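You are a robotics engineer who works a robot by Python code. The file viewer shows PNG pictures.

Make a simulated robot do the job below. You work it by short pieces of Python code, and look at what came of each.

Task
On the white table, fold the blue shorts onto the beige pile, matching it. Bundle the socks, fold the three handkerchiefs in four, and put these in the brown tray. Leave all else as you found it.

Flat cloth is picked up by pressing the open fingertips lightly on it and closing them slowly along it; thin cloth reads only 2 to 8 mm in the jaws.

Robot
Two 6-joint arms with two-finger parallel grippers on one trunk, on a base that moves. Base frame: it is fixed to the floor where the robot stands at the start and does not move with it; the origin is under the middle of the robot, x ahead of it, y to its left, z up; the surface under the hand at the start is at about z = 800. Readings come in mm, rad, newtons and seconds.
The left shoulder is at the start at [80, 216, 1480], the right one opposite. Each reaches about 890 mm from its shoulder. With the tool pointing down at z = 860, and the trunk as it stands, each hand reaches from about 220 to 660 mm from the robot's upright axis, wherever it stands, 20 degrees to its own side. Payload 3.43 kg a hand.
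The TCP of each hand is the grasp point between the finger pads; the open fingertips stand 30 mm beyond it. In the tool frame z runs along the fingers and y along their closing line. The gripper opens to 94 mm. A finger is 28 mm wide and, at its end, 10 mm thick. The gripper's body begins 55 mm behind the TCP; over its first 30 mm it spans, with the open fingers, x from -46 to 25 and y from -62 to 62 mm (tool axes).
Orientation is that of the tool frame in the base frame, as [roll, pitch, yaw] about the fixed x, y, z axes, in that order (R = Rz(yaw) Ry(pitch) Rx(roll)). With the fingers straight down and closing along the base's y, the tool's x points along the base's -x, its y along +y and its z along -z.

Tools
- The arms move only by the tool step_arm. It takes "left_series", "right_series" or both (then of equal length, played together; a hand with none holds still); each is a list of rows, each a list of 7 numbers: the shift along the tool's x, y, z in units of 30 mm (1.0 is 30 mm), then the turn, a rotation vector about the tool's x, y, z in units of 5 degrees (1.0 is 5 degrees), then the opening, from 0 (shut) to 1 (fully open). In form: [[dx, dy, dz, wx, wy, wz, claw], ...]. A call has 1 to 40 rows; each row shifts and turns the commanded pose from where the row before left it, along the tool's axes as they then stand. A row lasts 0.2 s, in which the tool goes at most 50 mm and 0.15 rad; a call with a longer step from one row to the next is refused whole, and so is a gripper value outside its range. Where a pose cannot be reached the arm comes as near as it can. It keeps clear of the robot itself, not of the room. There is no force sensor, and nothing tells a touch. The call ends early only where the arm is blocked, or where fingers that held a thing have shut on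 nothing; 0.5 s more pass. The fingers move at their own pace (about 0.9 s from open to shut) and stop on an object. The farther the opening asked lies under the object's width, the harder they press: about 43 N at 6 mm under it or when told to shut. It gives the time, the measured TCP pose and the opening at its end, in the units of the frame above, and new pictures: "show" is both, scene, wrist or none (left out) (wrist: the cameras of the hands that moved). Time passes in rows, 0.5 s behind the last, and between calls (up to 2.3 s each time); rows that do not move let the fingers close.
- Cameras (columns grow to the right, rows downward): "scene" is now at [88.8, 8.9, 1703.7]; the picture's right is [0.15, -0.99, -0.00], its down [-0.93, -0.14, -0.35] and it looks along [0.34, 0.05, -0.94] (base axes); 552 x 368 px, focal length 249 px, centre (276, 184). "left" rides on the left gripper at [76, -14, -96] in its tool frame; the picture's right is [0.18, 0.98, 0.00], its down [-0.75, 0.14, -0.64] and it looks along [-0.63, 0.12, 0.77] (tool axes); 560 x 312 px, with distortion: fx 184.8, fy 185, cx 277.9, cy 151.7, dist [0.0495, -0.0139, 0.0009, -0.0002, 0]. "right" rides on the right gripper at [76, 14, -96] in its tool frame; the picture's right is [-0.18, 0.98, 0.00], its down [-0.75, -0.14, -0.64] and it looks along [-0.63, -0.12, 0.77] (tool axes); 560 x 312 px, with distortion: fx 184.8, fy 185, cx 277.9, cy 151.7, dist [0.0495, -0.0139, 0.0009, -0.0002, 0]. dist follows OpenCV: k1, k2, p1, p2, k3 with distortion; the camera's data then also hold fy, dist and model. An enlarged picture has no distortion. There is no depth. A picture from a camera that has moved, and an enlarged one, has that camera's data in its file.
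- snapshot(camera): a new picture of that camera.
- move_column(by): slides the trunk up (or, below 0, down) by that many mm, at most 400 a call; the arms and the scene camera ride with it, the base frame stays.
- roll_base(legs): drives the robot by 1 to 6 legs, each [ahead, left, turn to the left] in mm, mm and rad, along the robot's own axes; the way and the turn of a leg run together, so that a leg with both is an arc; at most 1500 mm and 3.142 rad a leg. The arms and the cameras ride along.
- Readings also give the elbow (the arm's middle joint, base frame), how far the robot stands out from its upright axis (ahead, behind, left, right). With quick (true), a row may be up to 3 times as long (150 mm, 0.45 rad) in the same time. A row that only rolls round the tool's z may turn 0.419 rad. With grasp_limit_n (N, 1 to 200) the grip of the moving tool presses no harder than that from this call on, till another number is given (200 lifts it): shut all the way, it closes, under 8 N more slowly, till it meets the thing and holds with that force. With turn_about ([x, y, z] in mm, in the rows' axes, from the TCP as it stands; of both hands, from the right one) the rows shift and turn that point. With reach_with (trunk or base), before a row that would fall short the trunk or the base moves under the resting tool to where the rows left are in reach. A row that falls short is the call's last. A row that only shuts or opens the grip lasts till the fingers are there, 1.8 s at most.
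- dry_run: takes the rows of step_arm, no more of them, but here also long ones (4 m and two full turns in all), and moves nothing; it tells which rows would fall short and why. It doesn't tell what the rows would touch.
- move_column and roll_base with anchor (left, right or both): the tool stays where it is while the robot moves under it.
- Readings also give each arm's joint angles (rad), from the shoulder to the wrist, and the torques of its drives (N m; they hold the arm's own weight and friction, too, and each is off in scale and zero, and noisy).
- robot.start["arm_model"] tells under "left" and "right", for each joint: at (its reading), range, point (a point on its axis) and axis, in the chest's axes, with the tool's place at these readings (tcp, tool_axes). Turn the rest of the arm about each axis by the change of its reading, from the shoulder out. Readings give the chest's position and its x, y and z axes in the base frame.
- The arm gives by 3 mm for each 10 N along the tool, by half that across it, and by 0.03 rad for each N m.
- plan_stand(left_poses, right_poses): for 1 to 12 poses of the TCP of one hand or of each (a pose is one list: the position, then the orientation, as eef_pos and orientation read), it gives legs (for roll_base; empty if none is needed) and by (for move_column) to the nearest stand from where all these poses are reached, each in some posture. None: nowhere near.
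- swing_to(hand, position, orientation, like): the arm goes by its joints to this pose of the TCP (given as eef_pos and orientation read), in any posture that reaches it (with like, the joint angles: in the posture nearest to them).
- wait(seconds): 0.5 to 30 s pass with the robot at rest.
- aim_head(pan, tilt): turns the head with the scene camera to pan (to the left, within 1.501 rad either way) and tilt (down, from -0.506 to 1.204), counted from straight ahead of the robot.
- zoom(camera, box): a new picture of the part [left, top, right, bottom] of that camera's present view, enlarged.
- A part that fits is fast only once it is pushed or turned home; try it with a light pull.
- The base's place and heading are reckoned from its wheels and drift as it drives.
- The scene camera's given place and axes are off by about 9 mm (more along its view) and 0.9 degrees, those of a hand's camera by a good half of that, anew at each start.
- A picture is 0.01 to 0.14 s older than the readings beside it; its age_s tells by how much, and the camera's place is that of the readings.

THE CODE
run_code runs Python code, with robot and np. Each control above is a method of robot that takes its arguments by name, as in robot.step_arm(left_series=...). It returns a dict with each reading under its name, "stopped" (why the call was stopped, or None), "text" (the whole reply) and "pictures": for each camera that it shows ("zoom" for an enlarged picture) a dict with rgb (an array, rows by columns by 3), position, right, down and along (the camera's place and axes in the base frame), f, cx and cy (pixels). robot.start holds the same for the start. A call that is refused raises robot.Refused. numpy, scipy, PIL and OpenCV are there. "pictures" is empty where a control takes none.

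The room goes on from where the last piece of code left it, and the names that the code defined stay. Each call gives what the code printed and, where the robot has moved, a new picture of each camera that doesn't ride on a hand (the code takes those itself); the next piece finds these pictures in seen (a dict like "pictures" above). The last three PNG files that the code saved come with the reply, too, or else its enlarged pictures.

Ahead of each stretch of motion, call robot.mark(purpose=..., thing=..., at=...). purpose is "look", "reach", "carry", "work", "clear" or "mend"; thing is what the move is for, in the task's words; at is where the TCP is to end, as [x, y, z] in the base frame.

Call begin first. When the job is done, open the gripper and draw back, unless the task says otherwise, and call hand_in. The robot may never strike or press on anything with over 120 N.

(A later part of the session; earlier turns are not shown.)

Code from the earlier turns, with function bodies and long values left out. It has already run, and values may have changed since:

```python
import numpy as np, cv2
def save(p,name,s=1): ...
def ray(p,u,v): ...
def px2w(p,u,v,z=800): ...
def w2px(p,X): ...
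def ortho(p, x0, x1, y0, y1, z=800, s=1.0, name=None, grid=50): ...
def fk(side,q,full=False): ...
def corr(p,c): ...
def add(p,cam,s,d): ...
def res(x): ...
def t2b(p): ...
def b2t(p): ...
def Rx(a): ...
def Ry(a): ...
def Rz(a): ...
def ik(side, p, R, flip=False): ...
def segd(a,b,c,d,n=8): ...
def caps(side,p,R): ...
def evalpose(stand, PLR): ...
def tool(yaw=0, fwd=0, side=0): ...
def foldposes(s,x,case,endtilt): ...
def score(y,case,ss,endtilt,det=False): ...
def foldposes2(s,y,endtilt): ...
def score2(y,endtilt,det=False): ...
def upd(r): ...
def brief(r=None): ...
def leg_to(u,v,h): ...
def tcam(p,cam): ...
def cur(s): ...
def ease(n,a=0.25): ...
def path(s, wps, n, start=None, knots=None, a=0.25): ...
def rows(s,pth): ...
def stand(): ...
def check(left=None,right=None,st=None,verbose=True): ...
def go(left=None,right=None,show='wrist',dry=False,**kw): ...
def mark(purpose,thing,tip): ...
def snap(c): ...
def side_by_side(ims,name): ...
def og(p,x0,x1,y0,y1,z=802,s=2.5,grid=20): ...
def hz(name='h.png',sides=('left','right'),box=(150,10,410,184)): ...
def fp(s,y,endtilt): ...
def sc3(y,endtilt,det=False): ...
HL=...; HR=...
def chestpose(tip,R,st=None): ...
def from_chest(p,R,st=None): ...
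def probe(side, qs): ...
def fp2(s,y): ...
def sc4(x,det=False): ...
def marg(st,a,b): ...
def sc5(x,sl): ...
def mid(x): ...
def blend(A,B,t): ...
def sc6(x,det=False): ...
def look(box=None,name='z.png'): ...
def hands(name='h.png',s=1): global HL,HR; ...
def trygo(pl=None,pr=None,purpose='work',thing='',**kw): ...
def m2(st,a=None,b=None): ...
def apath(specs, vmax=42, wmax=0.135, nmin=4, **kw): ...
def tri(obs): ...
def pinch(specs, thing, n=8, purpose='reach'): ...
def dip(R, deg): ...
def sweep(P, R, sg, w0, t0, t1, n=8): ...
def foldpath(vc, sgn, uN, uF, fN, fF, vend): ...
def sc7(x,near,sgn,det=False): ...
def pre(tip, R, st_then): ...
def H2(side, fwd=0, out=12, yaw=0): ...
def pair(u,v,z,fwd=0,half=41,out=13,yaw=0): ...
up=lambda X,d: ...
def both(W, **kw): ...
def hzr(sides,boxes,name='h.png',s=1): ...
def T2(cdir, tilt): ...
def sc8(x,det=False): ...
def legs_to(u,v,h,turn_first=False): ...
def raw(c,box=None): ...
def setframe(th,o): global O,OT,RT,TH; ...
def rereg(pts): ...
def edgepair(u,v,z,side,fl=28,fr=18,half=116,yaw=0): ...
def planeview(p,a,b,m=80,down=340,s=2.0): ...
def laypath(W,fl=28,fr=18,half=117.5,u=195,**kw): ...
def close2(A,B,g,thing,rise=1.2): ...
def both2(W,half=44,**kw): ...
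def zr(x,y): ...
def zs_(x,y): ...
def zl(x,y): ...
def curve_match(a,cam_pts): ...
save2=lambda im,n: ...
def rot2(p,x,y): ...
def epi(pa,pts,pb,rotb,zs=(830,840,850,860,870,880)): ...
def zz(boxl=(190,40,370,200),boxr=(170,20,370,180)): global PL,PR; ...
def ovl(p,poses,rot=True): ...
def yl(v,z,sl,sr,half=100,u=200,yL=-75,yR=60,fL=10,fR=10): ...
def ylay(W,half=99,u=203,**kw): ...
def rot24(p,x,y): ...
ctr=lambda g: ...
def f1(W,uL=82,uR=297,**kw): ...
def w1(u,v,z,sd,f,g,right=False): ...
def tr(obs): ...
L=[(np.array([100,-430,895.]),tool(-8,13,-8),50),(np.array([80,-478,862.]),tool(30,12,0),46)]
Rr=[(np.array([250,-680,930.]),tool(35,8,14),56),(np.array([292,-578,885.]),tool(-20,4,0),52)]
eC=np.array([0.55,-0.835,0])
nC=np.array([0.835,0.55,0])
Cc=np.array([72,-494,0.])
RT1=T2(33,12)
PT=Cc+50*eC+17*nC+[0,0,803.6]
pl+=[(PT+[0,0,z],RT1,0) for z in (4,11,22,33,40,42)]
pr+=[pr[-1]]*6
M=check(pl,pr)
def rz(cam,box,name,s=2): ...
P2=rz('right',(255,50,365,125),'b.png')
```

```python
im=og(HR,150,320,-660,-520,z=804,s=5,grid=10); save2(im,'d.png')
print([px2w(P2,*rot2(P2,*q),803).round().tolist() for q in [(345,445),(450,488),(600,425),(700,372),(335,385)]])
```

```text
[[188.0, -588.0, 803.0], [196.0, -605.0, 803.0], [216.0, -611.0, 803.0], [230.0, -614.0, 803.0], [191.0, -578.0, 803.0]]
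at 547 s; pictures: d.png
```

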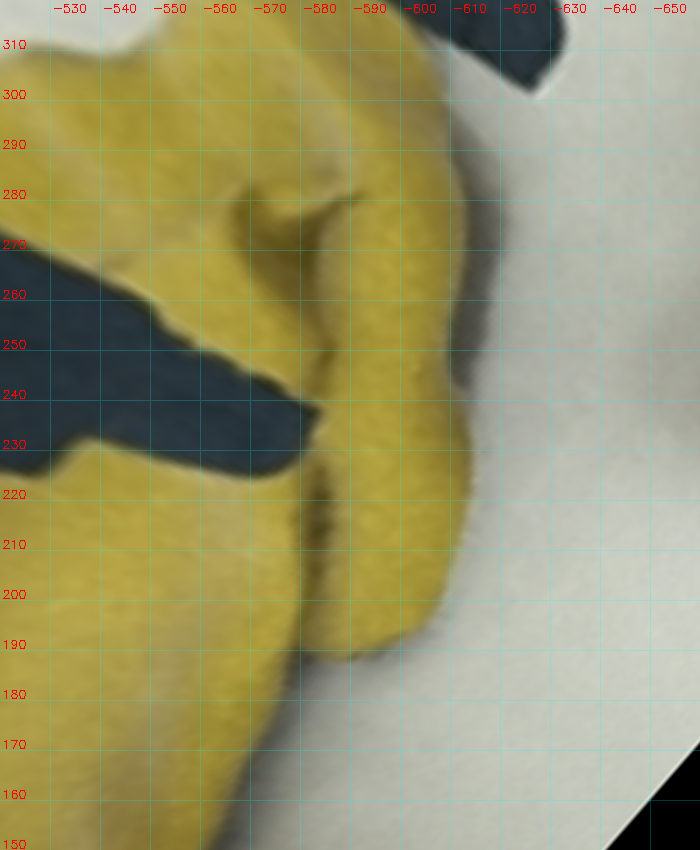

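```python
import inspect
print(brief() if 'brief' in globals() else None)
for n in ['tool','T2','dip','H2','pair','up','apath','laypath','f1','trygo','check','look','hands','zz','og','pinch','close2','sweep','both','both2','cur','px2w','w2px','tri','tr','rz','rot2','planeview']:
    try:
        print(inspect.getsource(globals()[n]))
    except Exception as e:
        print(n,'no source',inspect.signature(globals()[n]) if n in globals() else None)
```

```text
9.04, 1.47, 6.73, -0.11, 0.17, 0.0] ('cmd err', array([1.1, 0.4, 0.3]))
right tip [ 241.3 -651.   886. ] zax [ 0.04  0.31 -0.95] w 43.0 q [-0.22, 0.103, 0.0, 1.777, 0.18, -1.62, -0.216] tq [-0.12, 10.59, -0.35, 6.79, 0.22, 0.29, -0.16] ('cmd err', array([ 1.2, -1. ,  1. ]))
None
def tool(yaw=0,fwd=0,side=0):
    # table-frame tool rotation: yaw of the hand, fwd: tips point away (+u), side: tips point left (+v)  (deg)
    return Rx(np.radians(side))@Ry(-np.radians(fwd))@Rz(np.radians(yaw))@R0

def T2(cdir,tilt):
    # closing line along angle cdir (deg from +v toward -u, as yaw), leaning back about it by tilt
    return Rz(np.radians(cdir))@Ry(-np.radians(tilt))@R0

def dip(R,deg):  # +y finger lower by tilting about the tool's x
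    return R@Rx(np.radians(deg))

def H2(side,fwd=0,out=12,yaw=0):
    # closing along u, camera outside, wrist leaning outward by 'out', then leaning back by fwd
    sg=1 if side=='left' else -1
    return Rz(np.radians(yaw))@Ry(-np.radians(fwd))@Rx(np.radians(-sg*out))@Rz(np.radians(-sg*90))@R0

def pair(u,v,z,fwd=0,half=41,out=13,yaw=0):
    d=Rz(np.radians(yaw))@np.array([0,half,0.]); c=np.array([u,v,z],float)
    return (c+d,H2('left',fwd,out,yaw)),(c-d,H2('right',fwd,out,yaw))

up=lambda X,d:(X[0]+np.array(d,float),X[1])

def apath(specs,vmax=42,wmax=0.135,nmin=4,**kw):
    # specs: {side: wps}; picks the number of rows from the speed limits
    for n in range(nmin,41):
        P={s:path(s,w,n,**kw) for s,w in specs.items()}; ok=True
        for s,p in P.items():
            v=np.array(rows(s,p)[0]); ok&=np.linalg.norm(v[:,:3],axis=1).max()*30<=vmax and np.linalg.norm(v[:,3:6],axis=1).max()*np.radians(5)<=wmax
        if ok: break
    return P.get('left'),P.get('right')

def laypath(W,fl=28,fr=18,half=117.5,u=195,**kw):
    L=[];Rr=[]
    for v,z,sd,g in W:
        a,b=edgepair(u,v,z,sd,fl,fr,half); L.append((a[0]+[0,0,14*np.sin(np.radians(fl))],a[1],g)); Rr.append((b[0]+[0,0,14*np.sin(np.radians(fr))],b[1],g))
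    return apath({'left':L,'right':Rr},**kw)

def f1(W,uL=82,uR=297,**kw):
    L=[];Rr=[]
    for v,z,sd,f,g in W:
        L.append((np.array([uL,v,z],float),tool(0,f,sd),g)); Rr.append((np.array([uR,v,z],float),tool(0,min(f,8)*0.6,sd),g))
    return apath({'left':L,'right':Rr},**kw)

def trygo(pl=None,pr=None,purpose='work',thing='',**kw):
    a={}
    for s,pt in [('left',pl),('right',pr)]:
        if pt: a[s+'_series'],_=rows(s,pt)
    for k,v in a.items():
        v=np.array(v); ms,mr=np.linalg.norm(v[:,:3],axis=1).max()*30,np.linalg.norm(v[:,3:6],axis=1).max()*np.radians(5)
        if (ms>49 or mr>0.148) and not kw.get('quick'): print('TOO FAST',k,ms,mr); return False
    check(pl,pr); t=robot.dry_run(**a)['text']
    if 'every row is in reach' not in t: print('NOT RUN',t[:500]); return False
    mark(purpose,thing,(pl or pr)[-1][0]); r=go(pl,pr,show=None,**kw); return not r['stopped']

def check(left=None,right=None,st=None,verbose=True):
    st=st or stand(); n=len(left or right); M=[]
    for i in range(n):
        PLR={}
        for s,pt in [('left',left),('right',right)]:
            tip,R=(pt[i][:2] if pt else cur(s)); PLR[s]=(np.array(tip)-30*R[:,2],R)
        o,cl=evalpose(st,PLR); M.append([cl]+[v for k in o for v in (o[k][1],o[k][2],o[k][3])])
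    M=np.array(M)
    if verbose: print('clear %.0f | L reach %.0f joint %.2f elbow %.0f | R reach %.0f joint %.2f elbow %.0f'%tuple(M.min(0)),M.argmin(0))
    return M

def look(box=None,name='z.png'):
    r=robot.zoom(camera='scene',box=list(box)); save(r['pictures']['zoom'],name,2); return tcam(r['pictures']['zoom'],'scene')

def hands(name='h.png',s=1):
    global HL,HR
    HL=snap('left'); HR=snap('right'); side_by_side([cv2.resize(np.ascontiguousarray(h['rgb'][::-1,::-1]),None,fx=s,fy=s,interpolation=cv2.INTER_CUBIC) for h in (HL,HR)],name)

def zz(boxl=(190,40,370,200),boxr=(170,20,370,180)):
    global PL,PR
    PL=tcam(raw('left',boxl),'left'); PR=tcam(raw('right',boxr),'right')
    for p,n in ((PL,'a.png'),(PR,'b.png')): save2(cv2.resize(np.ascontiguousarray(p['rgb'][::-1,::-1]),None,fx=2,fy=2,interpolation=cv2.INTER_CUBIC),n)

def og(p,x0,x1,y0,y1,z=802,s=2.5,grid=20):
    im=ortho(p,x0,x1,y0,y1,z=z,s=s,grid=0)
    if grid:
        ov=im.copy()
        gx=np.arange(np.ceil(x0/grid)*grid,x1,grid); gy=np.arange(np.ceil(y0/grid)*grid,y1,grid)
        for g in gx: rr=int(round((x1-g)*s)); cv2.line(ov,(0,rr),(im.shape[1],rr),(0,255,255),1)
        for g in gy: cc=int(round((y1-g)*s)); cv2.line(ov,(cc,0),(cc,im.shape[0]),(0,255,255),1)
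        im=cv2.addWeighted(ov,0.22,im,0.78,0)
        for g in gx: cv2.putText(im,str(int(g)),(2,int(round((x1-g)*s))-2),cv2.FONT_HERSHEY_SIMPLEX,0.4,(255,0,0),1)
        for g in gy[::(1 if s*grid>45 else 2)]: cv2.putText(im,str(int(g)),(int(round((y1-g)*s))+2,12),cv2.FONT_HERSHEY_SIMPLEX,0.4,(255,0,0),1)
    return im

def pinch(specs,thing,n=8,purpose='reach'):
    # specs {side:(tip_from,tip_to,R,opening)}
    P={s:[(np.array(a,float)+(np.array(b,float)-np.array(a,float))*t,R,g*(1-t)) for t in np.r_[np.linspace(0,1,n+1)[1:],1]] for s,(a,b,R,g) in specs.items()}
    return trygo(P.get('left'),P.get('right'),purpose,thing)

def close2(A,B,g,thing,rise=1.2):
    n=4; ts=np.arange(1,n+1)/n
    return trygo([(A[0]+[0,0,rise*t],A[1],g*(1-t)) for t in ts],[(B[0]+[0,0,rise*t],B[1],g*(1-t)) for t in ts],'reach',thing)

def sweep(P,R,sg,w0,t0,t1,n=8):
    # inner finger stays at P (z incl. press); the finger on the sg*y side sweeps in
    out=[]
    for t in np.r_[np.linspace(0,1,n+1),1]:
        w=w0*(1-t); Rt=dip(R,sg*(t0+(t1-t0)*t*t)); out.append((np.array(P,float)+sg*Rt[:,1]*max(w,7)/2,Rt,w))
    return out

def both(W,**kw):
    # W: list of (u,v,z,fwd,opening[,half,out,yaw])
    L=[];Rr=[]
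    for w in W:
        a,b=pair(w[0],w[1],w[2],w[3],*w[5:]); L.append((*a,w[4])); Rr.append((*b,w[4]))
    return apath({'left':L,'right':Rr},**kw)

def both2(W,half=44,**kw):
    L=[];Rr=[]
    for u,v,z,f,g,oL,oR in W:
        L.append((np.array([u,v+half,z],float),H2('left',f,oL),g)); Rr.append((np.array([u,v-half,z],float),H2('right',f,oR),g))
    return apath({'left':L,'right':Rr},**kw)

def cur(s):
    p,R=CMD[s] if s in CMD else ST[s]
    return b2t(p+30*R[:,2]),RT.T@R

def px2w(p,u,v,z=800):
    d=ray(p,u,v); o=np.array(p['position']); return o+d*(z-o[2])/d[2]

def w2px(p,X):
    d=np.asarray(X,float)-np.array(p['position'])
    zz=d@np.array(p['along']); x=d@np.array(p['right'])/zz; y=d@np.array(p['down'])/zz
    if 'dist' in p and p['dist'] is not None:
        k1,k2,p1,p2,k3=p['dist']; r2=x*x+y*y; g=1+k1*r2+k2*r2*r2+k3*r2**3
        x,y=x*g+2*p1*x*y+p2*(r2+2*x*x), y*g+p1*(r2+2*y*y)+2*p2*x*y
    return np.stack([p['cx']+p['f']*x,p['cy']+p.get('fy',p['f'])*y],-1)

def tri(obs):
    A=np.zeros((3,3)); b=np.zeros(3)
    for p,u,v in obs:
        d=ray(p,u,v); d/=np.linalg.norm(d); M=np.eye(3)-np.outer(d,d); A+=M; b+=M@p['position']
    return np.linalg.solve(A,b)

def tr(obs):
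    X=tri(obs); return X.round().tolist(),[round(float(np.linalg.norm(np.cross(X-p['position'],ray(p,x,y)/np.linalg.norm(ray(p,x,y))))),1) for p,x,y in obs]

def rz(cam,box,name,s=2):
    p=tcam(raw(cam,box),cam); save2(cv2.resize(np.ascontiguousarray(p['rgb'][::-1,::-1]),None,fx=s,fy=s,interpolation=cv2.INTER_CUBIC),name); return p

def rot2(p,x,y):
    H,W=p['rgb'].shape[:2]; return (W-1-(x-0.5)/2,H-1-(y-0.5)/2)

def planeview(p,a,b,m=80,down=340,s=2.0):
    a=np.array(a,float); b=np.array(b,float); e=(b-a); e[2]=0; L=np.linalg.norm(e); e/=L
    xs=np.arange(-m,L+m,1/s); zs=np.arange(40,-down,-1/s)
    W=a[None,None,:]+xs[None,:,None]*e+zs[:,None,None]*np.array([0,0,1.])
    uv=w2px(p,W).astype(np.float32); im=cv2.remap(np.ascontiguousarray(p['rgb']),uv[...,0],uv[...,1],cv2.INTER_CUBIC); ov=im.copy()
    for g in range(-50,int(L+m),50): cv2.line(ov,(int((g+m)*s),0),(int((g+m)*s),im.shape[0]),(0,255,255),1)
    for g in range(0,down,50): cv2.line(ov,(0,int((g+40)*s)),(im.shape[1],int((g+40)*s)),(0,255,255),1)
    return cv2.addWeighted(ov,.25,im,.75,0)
at 547 s; pictures: none, as the robot has not moved
```

```python
S=snap('scene')
print(S['rgb'].shape)
c=w2px(S,np.array([[200,-500,802.]]))[0]; print(c)
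Z=look((int(c[0]-90),int(c[1]-75),int(c[0]+90),int(c[1]+75)),'z.png')
save2(og(Z,30,380,-740,-360,z=803,s=2.5),'o.png')
hands('h.png',1.5)
```

```text
(368, 552, 3)
[227.71094388 182.14276801]
at 547 s; pictures: z.png, o.png, h.png
```

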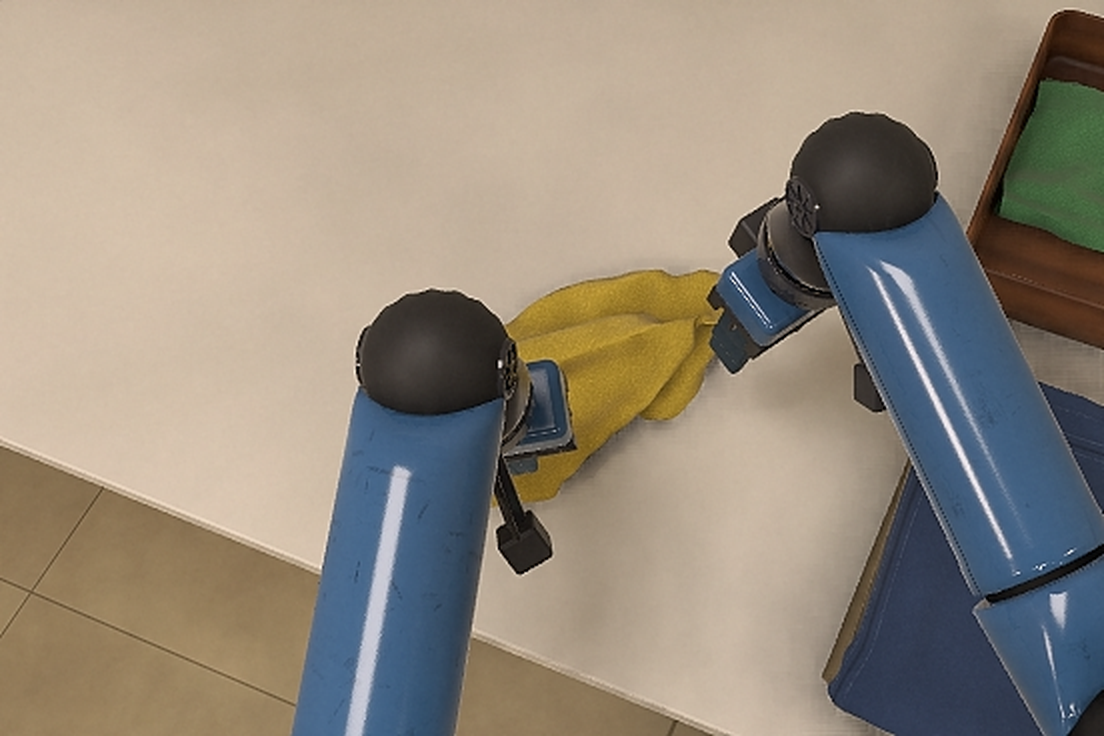

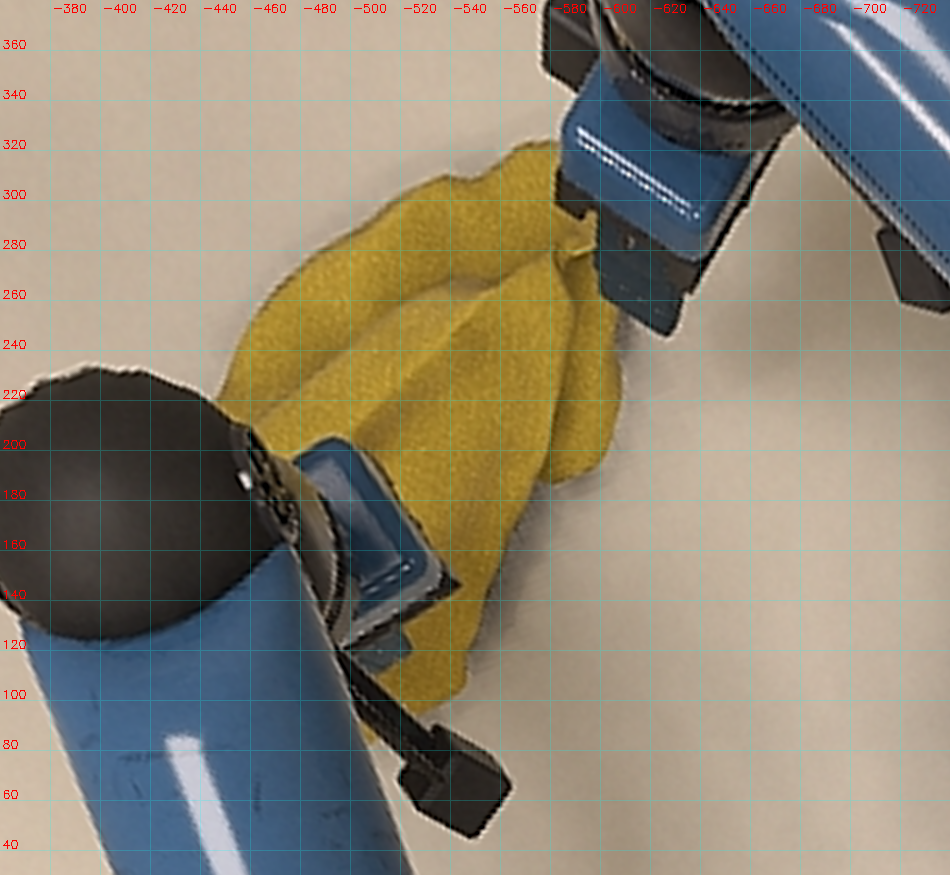

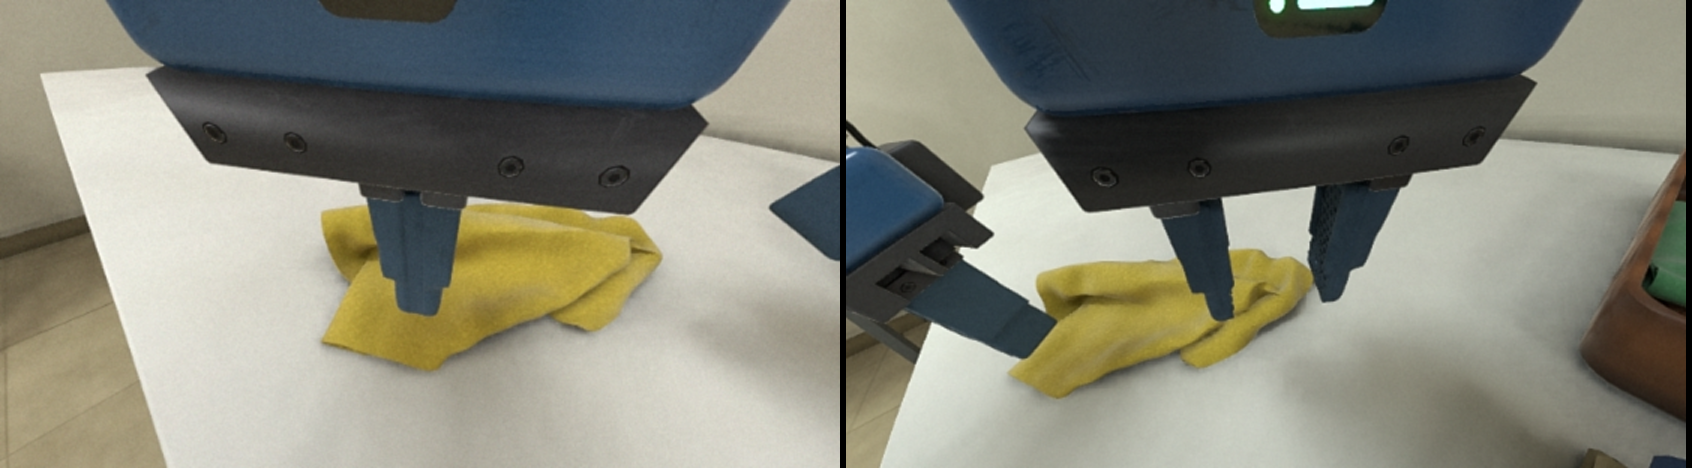

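```python
PL=rz('left',(110,50,360,190),'a.png',2)
PR=rz('right',(230,30,460,170),'b.png',2)
PR2=rz('right',(235,50,345,130),'c.png',2)
```

```text
at 547 s; pictures: a.png, b.png, c.png
```

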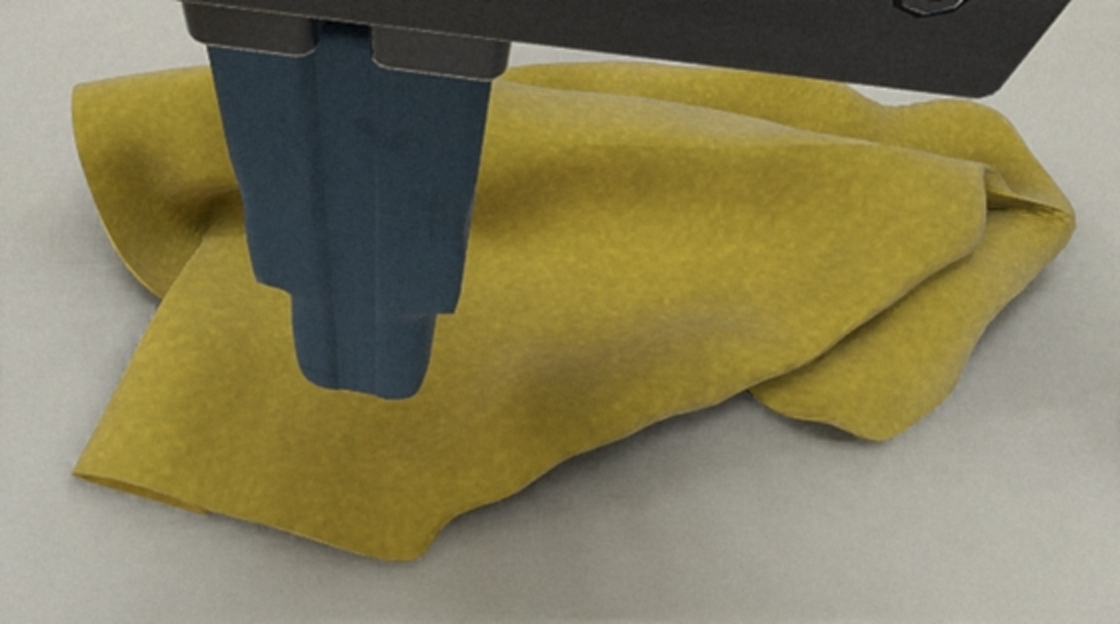

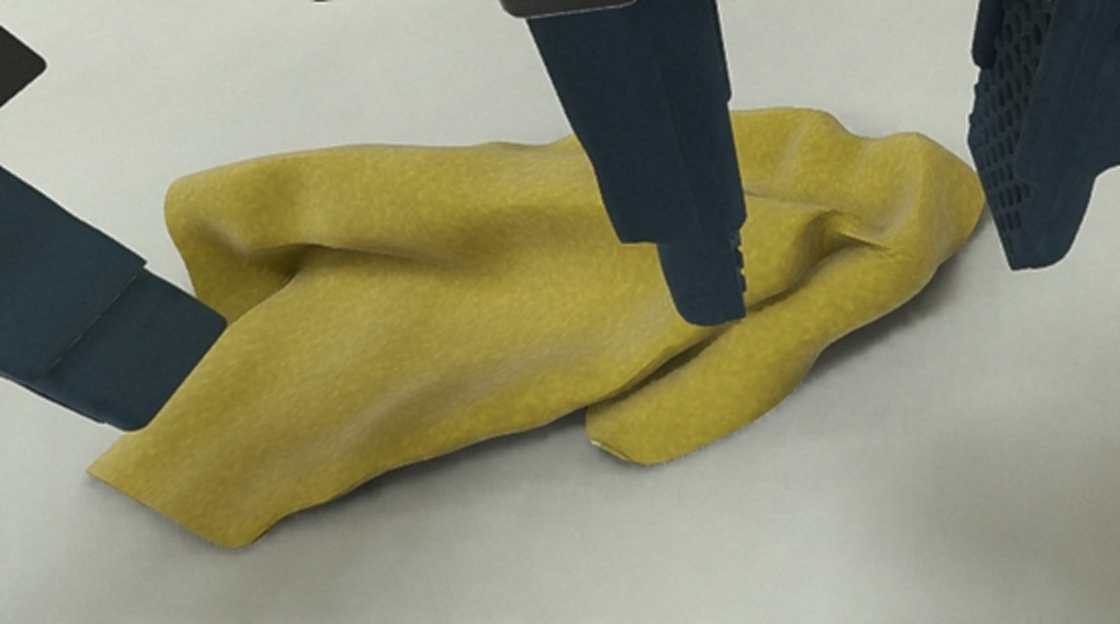

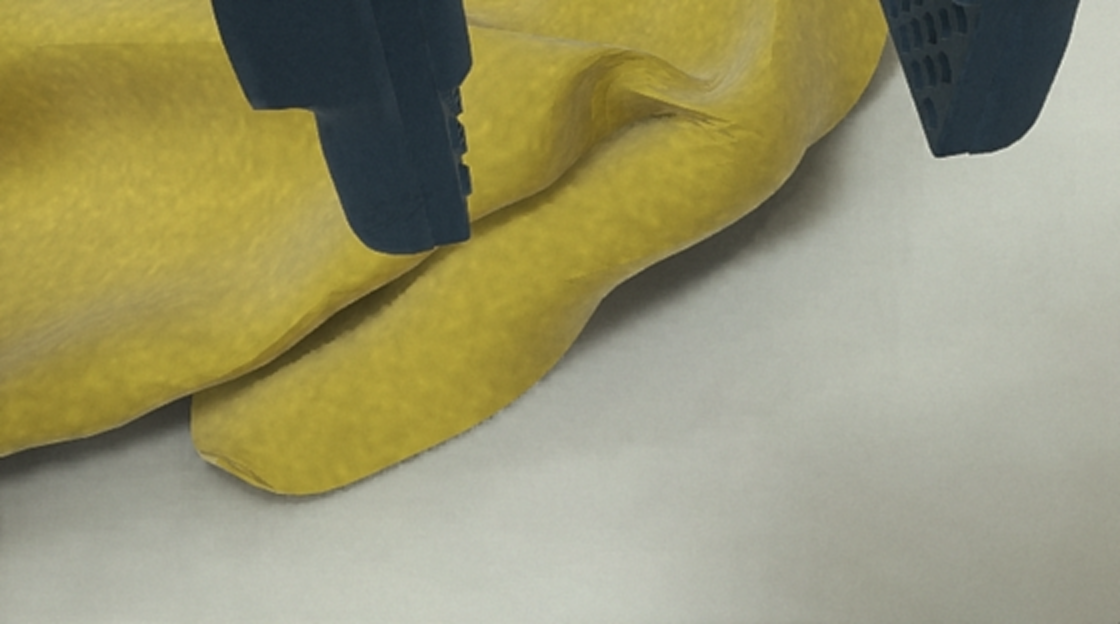

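```python
RY4=tool(88,0,6)
print(RY4.round(2))
P4=np.array([222,-603,800.6])
save2(ovl(PR2,[((P4+[0,0,3],RY4,44),(255,0,0))]),'c.png')
save2(ovl(PL,[((P4+[0,0,3],RY4,44),(255,0,0))]),'a.png')
pl,pr=apath({'right':[(P4+[3,-12,42],RY4,44),(P4+[0,-1,8],RY4,44),(P4,RY4,44)]},vmax=18,nmin=8)
print(len(pr)); check(None,pr)
```

```text
[[-0.03 -1.    0.  ]
 [-0.99  0.03  0.1 ]
 [-0.1   0.   -0.99]]
14
clear 9 | L reach 193 joint 0.42 elbow 184 | R reach 95 joint 0.34 elbow 189 [10  0  0  0 13  5  0]
at 547 s; pictures: c.png, a.png
```

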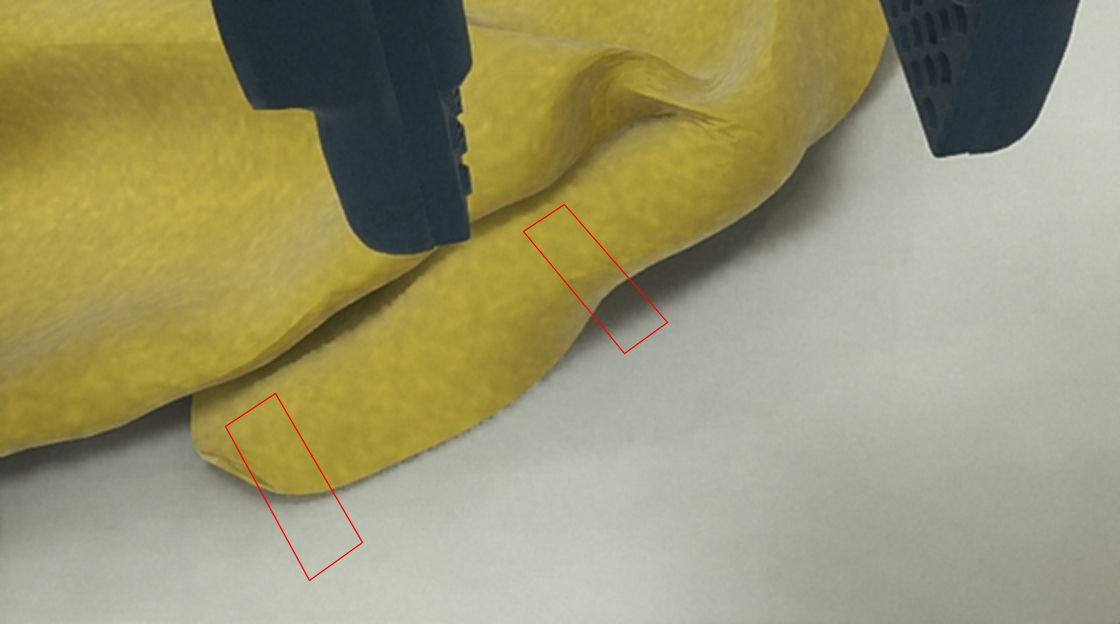

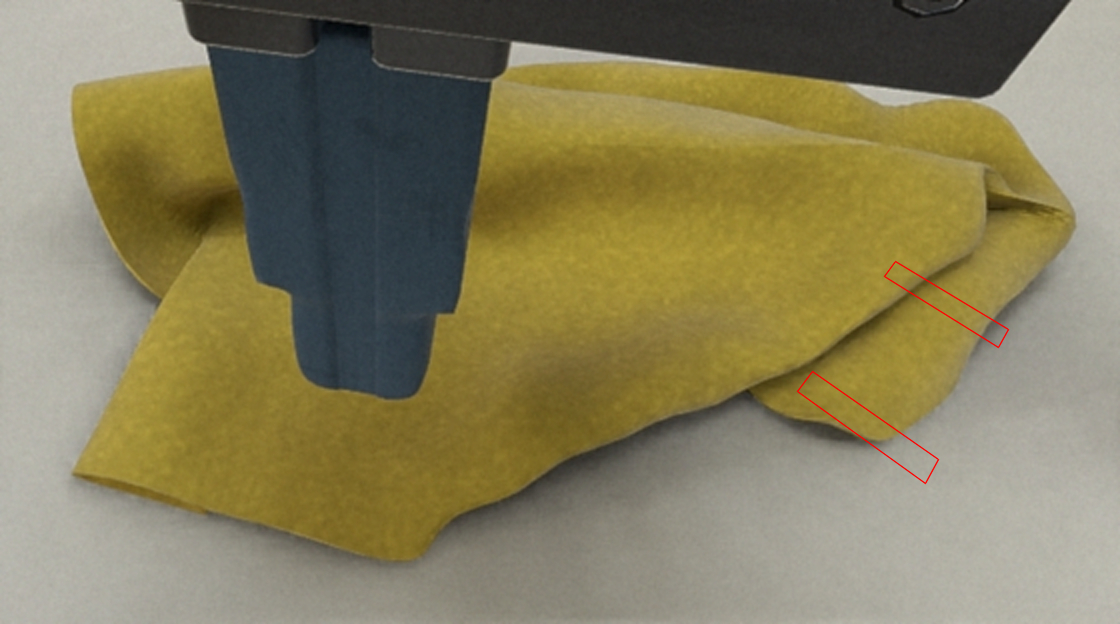

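```python
RY4=tool(90,0,7)
P4=np.array([223,-602,801.0])
pl,pr=apath({'left':[(np.array([108,-517,852.]),RT1,30),(np.array([101,-508,856.]),RT1,50),(np.array([100,-507,856.]),RT1,50)],'right':[(P4+[3,-14,42],RY4,44),(P4+[0,-3,9],RY4,44),(P4,RY4,44)]},vmax=20,nmin=8)
print(len(pr)); ok=trygo(pl,pr,'mend','yellow handkerchief')
if ok:
    PR2=rz('right',(200,40,380,180),'c.png',2)
    PL=rz('left',(90,50,340,190),'a.png',2)
```

```text
13
clear 34 | L reach 193 joint 0.39 elbow 183 | R reach 97 joint 0.35 elbow 189 [ 9  0 12 12 12  5  0]
t 550.4 stopped None base [152.3, -891.8, 0.796] chest [149.3, -892.8, 1405.1]
left tip [ 101.3 -507.4  856.8] zax [ 0.17  0.12 -0.98] w 49.0 q [-0.267, 0.012, 0.0, 1.81, -0.054, -1.623, 0.225] tq [0.79, 8.88, 1.07, 6.59, -0.05, 0.3, 0.03] ('cmd err', array([ 1.4, -0.5,  0.9]))
right tip [ 224.3 -602.7  802.6] zax [-0.    0.12 -0.99] w 43.0 q [-0.37, 0.284, 0.0, 1.302, 0.068, -1.487, -0.6] tq [0.01, 12.63, -0.4, 5.84, 0.05, 0.16, -0.22] ('cmd err', array([ 1.3, -0.7,  1.6]))
at 550 s; pictures: scene, c.png, a.png
```

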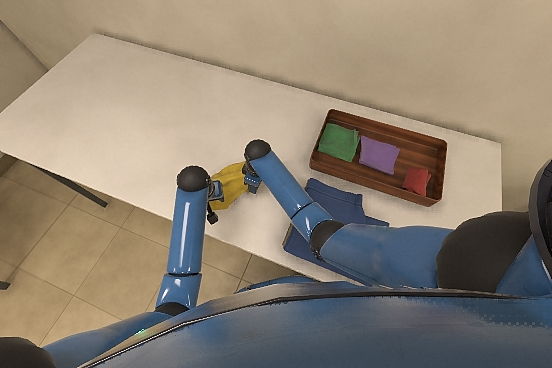

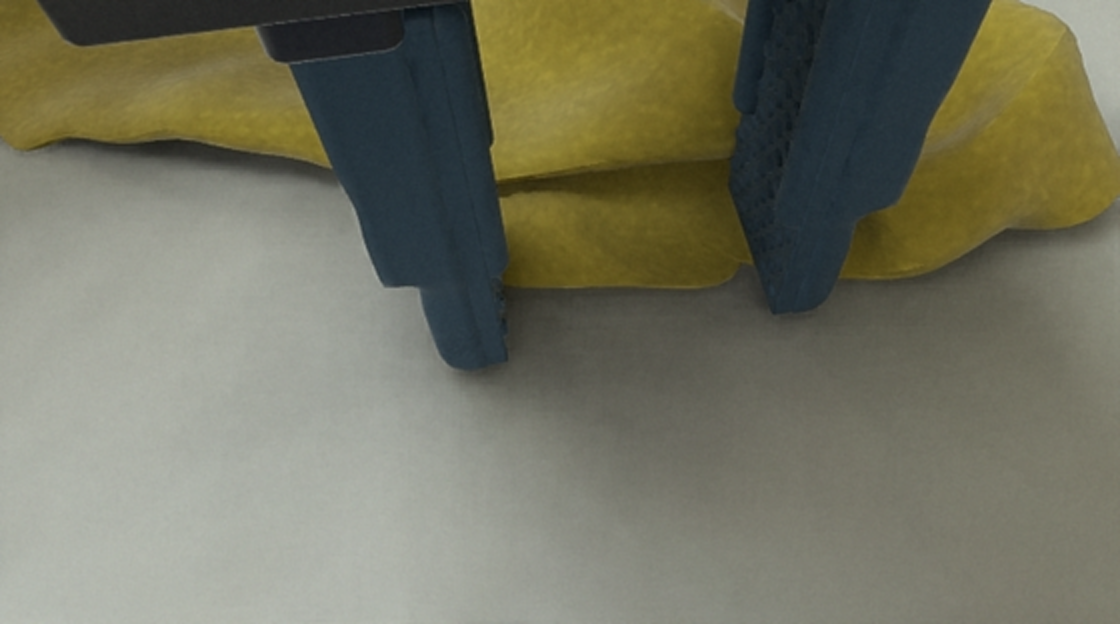

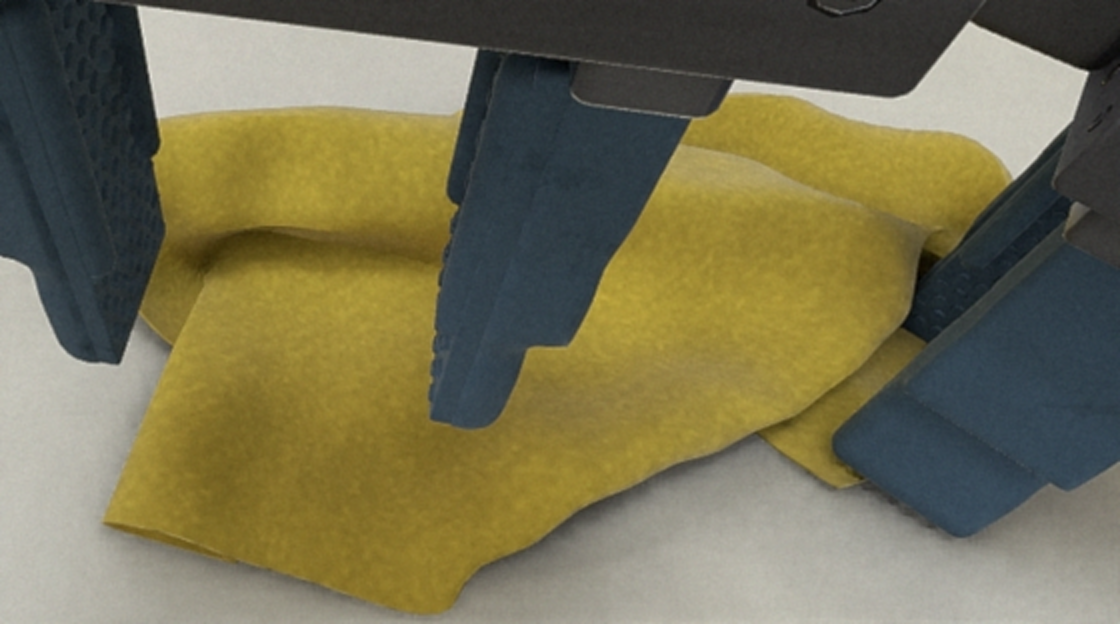

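```python
for nm,(x,y) in dict(corner=(837,488),e1=(760,437),e2=(862,482)).items(): print(nm,px2w(PL,*rot2(PL,x,y),z=803).round())
for nm,(x,y) in dict(h0=(510,287),h1=(620,288),h2=(720,286),h3=(745,264),h4=(850,278),h5=(930,272),fold0=(500,182),fold1=(730,158),nf=(507,358),ff=(775,312)).items(): print(nm,px2w(PR2,*rot2(PR2,x,y),z=803).round())
save2(og(PR2,160,300,-650,-550,z=803,s=6,grid=10),'o.png')
PL2=rz('left',(115,60,185,110),'a.png',2)
```

```text
corner [ 186. -598.  803.]
e1 [ 187. -581.  803.]
e2 [ 191. -602.  803.]
h0 [ 206. -606.  803.]
h1 [ 224. -610.  803.]
h2 [ 241. -613.  803.]
h3 [ 246. -609.  803.]
h4 [ 263. -615.  803.]
h5 [ 276. -617.  803.]
fold0 [ 206. -581.  803.]
fold1 [ 251. -584.  803.]
nf [ 204. -619.  803.]
ff [ 248. -619.  803.]
at 550 s; pictures: o.png, a.png
```

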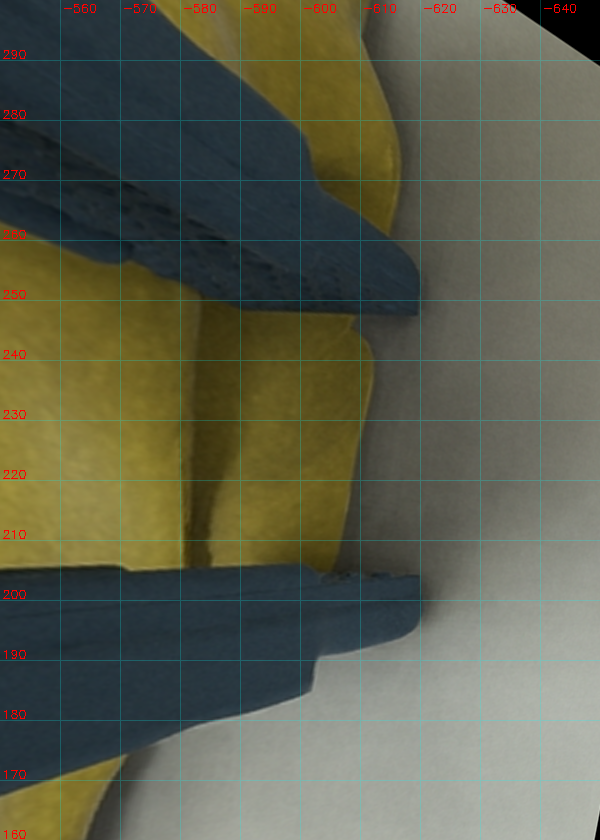

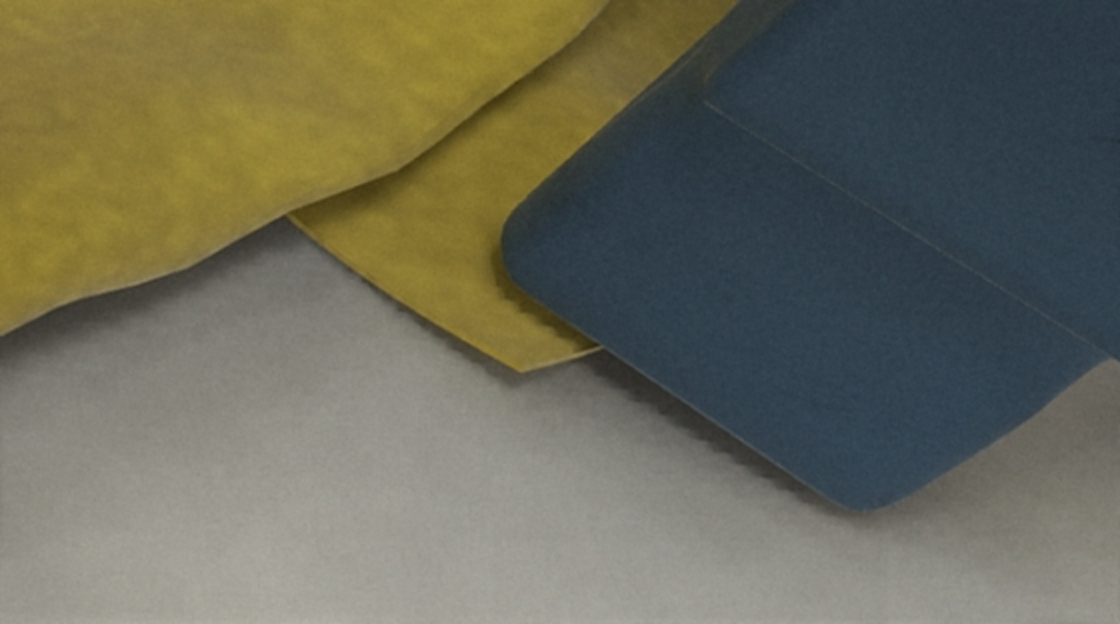

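```python
RY4=tool(90,0,-1)
P4=np.array([222.5,-599,799.2])
pr=[(np.array([223,-601,801.5]),tool(90,0,4),44),(np.array([222.7,-599.3,800.8]),tool(90,0,0.5),44),(P4,RY4,44)]
pr+=[(P4+[0,0,0.8*t],RY4,44*(1-t)) for t in np.linspace(0,1,9)[1:]]+[(P4+[0,0,0.8],RY4,0)]
M=check(None,pr)
if M[:,0].min()>5:
    ok=trygo(None,pr,'mend','yellow handkerchief')
    PR2=rz('right',(200,40,380,180),'c.png',2)
    PL=rz('left',(90,50,340,190),'a.png',2)
```

```text
clear 35 | L reach 205 joint 0.39 elbow 183 | R reach 73 joint 0.46 elbow 213 [10  0  0  0  2 10  0]
clear 35 | L reach 205 joint 0.39 elbow 183 | R reach 73 joint 0.46 elbow 213 [10  0  0  0  2 10  0]
t 555.4 stopped None base [152.3, -891.7, 0.796] chest [149.2, -892.8, 1405.1]
left tip [ 101.  -506.6  856.8] zax [ 0.17  0.12 -0.98] w 49.0 q [-0.264, 0.014, 0.0, 1.81, -0.054, -1.623, 0.223] tq [0.72, 8.01, 0.95, 6.67, -0.08, 0.22, 0.05] ('cmd err', array([1.2, 0.3, 0.9]))
right tip [ 223.6 -599.2  802.7] zax [ 0.01 -0.01 -1.  ] w 2.4 q [-0.414, 0.374, 0.0, 1.176, -0.01, -1.557, -0.552] tq [-0.41, 12.4, -0.47, 4.71, 0.02, -0.17, -0.16] ('cmd err', array([ 0.9, -0.4,  2.7]))
at 555 s; pictures: scene, c.png, a.png
```

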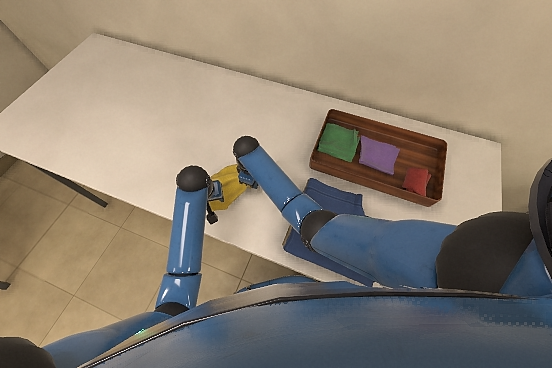

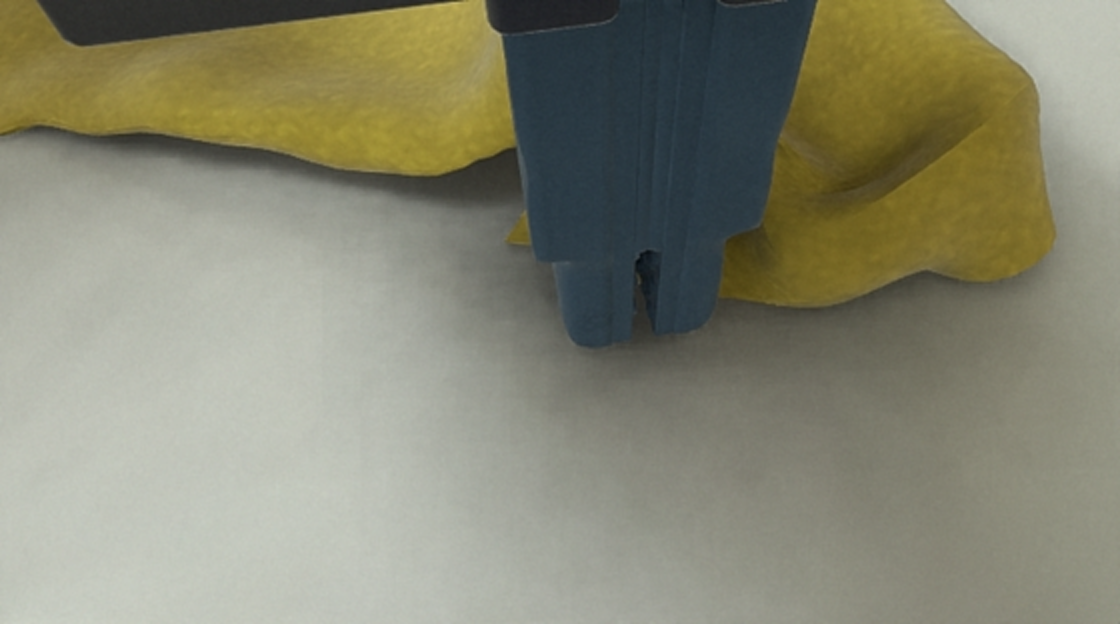

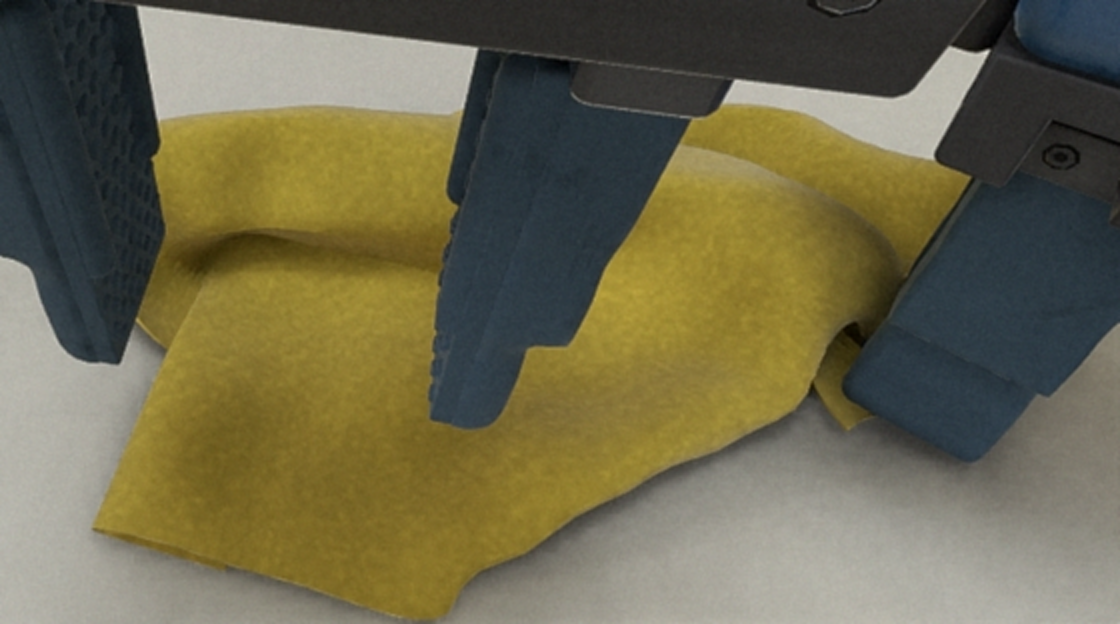

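```python
pl,pr=apath({'right':[(np.array([222,-603,812.]),tool(92,0,1),0),(np.array([220,-635,830.]),tool(104,1,5),0),(np.array([215,-680,836.]),tool(120,2,8),0)]},vmax=12,wmax=0.08,nmin=10)
print(len(pr)); ok=trygo(None,pr,'mend','yellow handkerchief')
PR2=rz('right',(150,30,430,200),'b.png',2)
PL=rz('left',(60,40,360,200),'a.png',2)
Z=look((150,110,330,250),'z.png')
```

```text
12
clear 32 | L reach 205 joint 0.39 elbow 183 | R reach 77 joint 0.38 elbow 186 [ 1  0  0  0  0  8 11]
t 558.1 stopped None base [152.3, -891.8, 0.796] chest [149.6, -892.4, 1405.0]
left tip [ 101.2 -506.3  856.6] zax [ 0.17  0.12 -0.98] w 49.0 q [-0.264, 0.014, 0.0, 1.81, -0.054, -1.623, 0.223] tq [-0.21, 8.31, 0.89, 6.36, -0.07, 0.2, 0.02] ('cmd err', array([1.4, 0.6, 0.7]))
right tip [ 216.  -680.8  836. ] zax [ 0.04  0.14 -0.99] w 2.4 q [-0.286, 0.065, 0.0, 1.693, 0.058, -1.628, -1.192] tq [-0.23, 10.06, -0.38, 6.76, 0.05, 0.2, -0.22] ('cmd err', array([ 1. , -0.7,  0. ]))
at 558 s; pictures: scene, b.png, a.png, z.png
```

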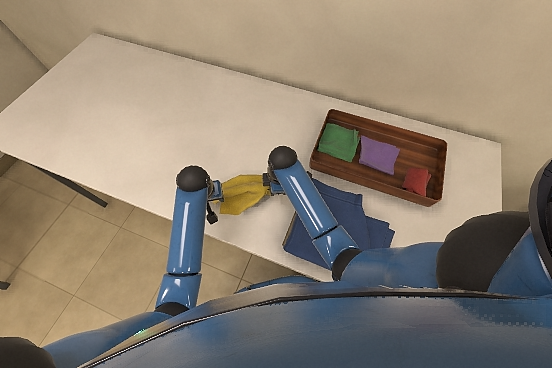

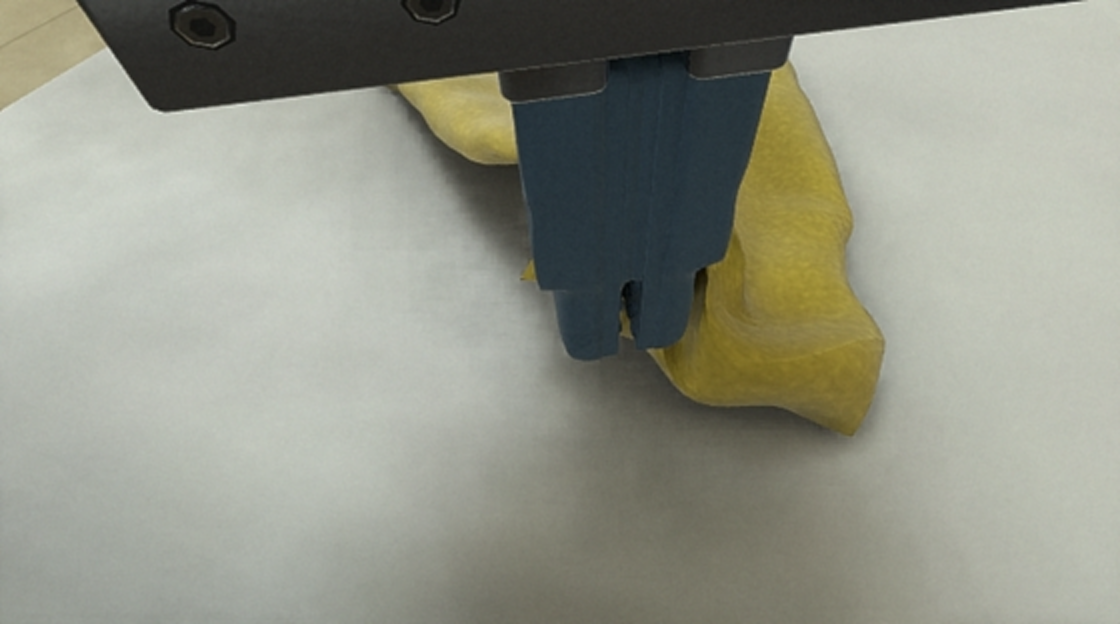

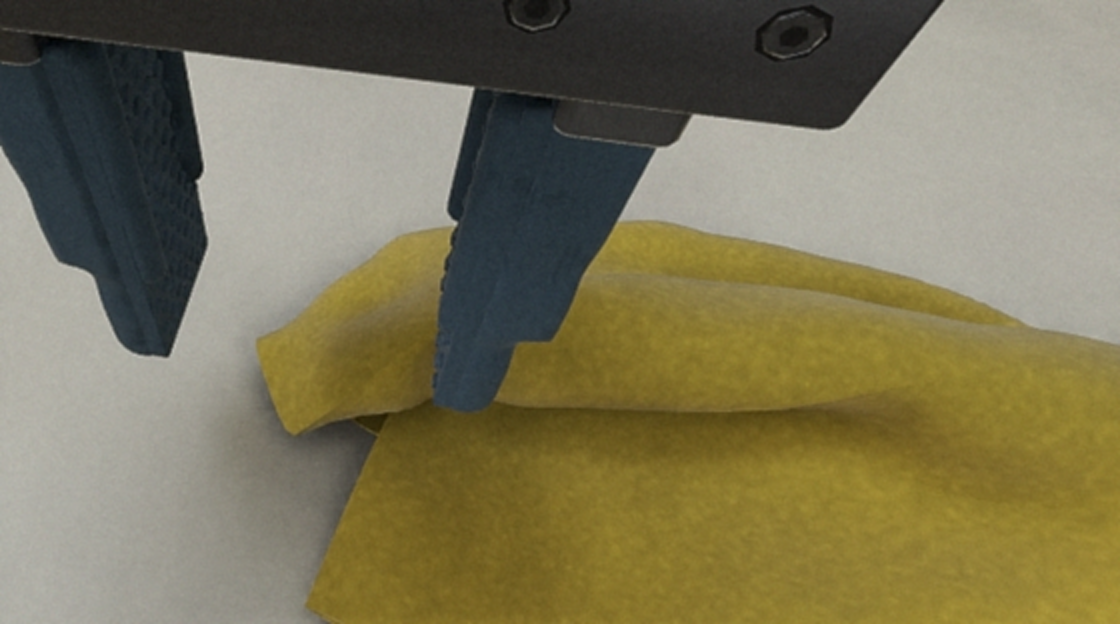

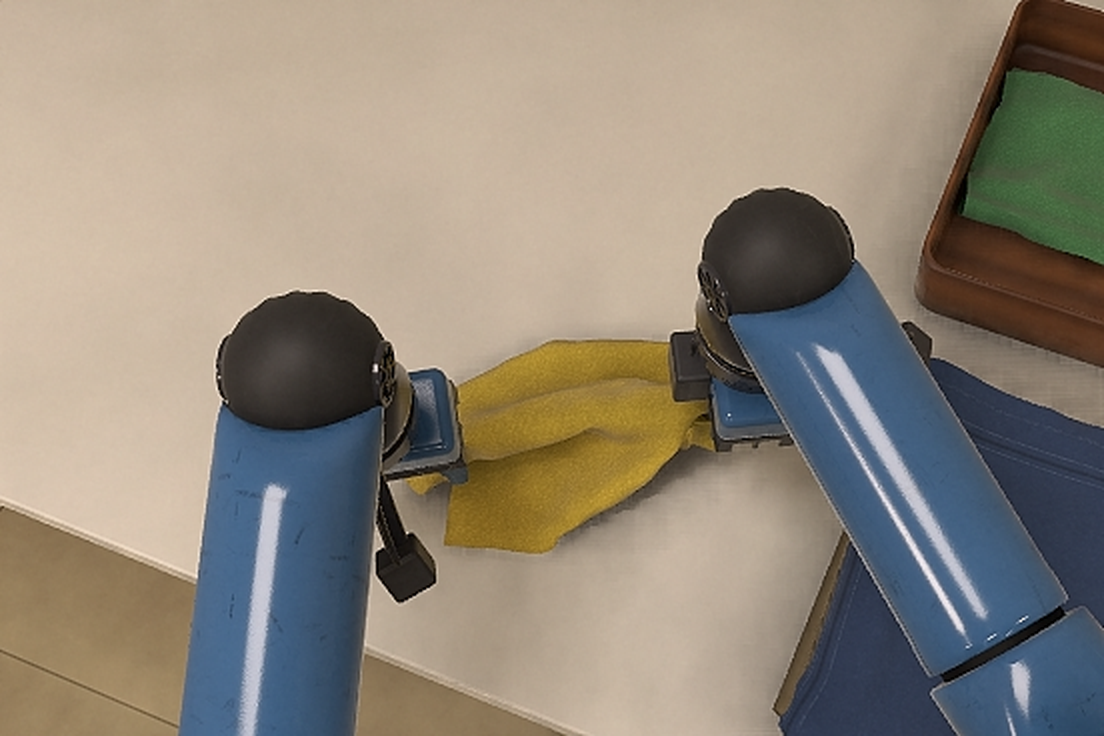

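```python
PL=rz('left',(10,0,330,180),'a.png',2)
PLb=rz('left',(200,30,320,110),'b.png',2)
save2(og(PL,40,300,-720,-420,z=804,s=3.2,grid=20),'o.png')
```

```text
at 558 s; pictures: a.png, b.png, o.png
```

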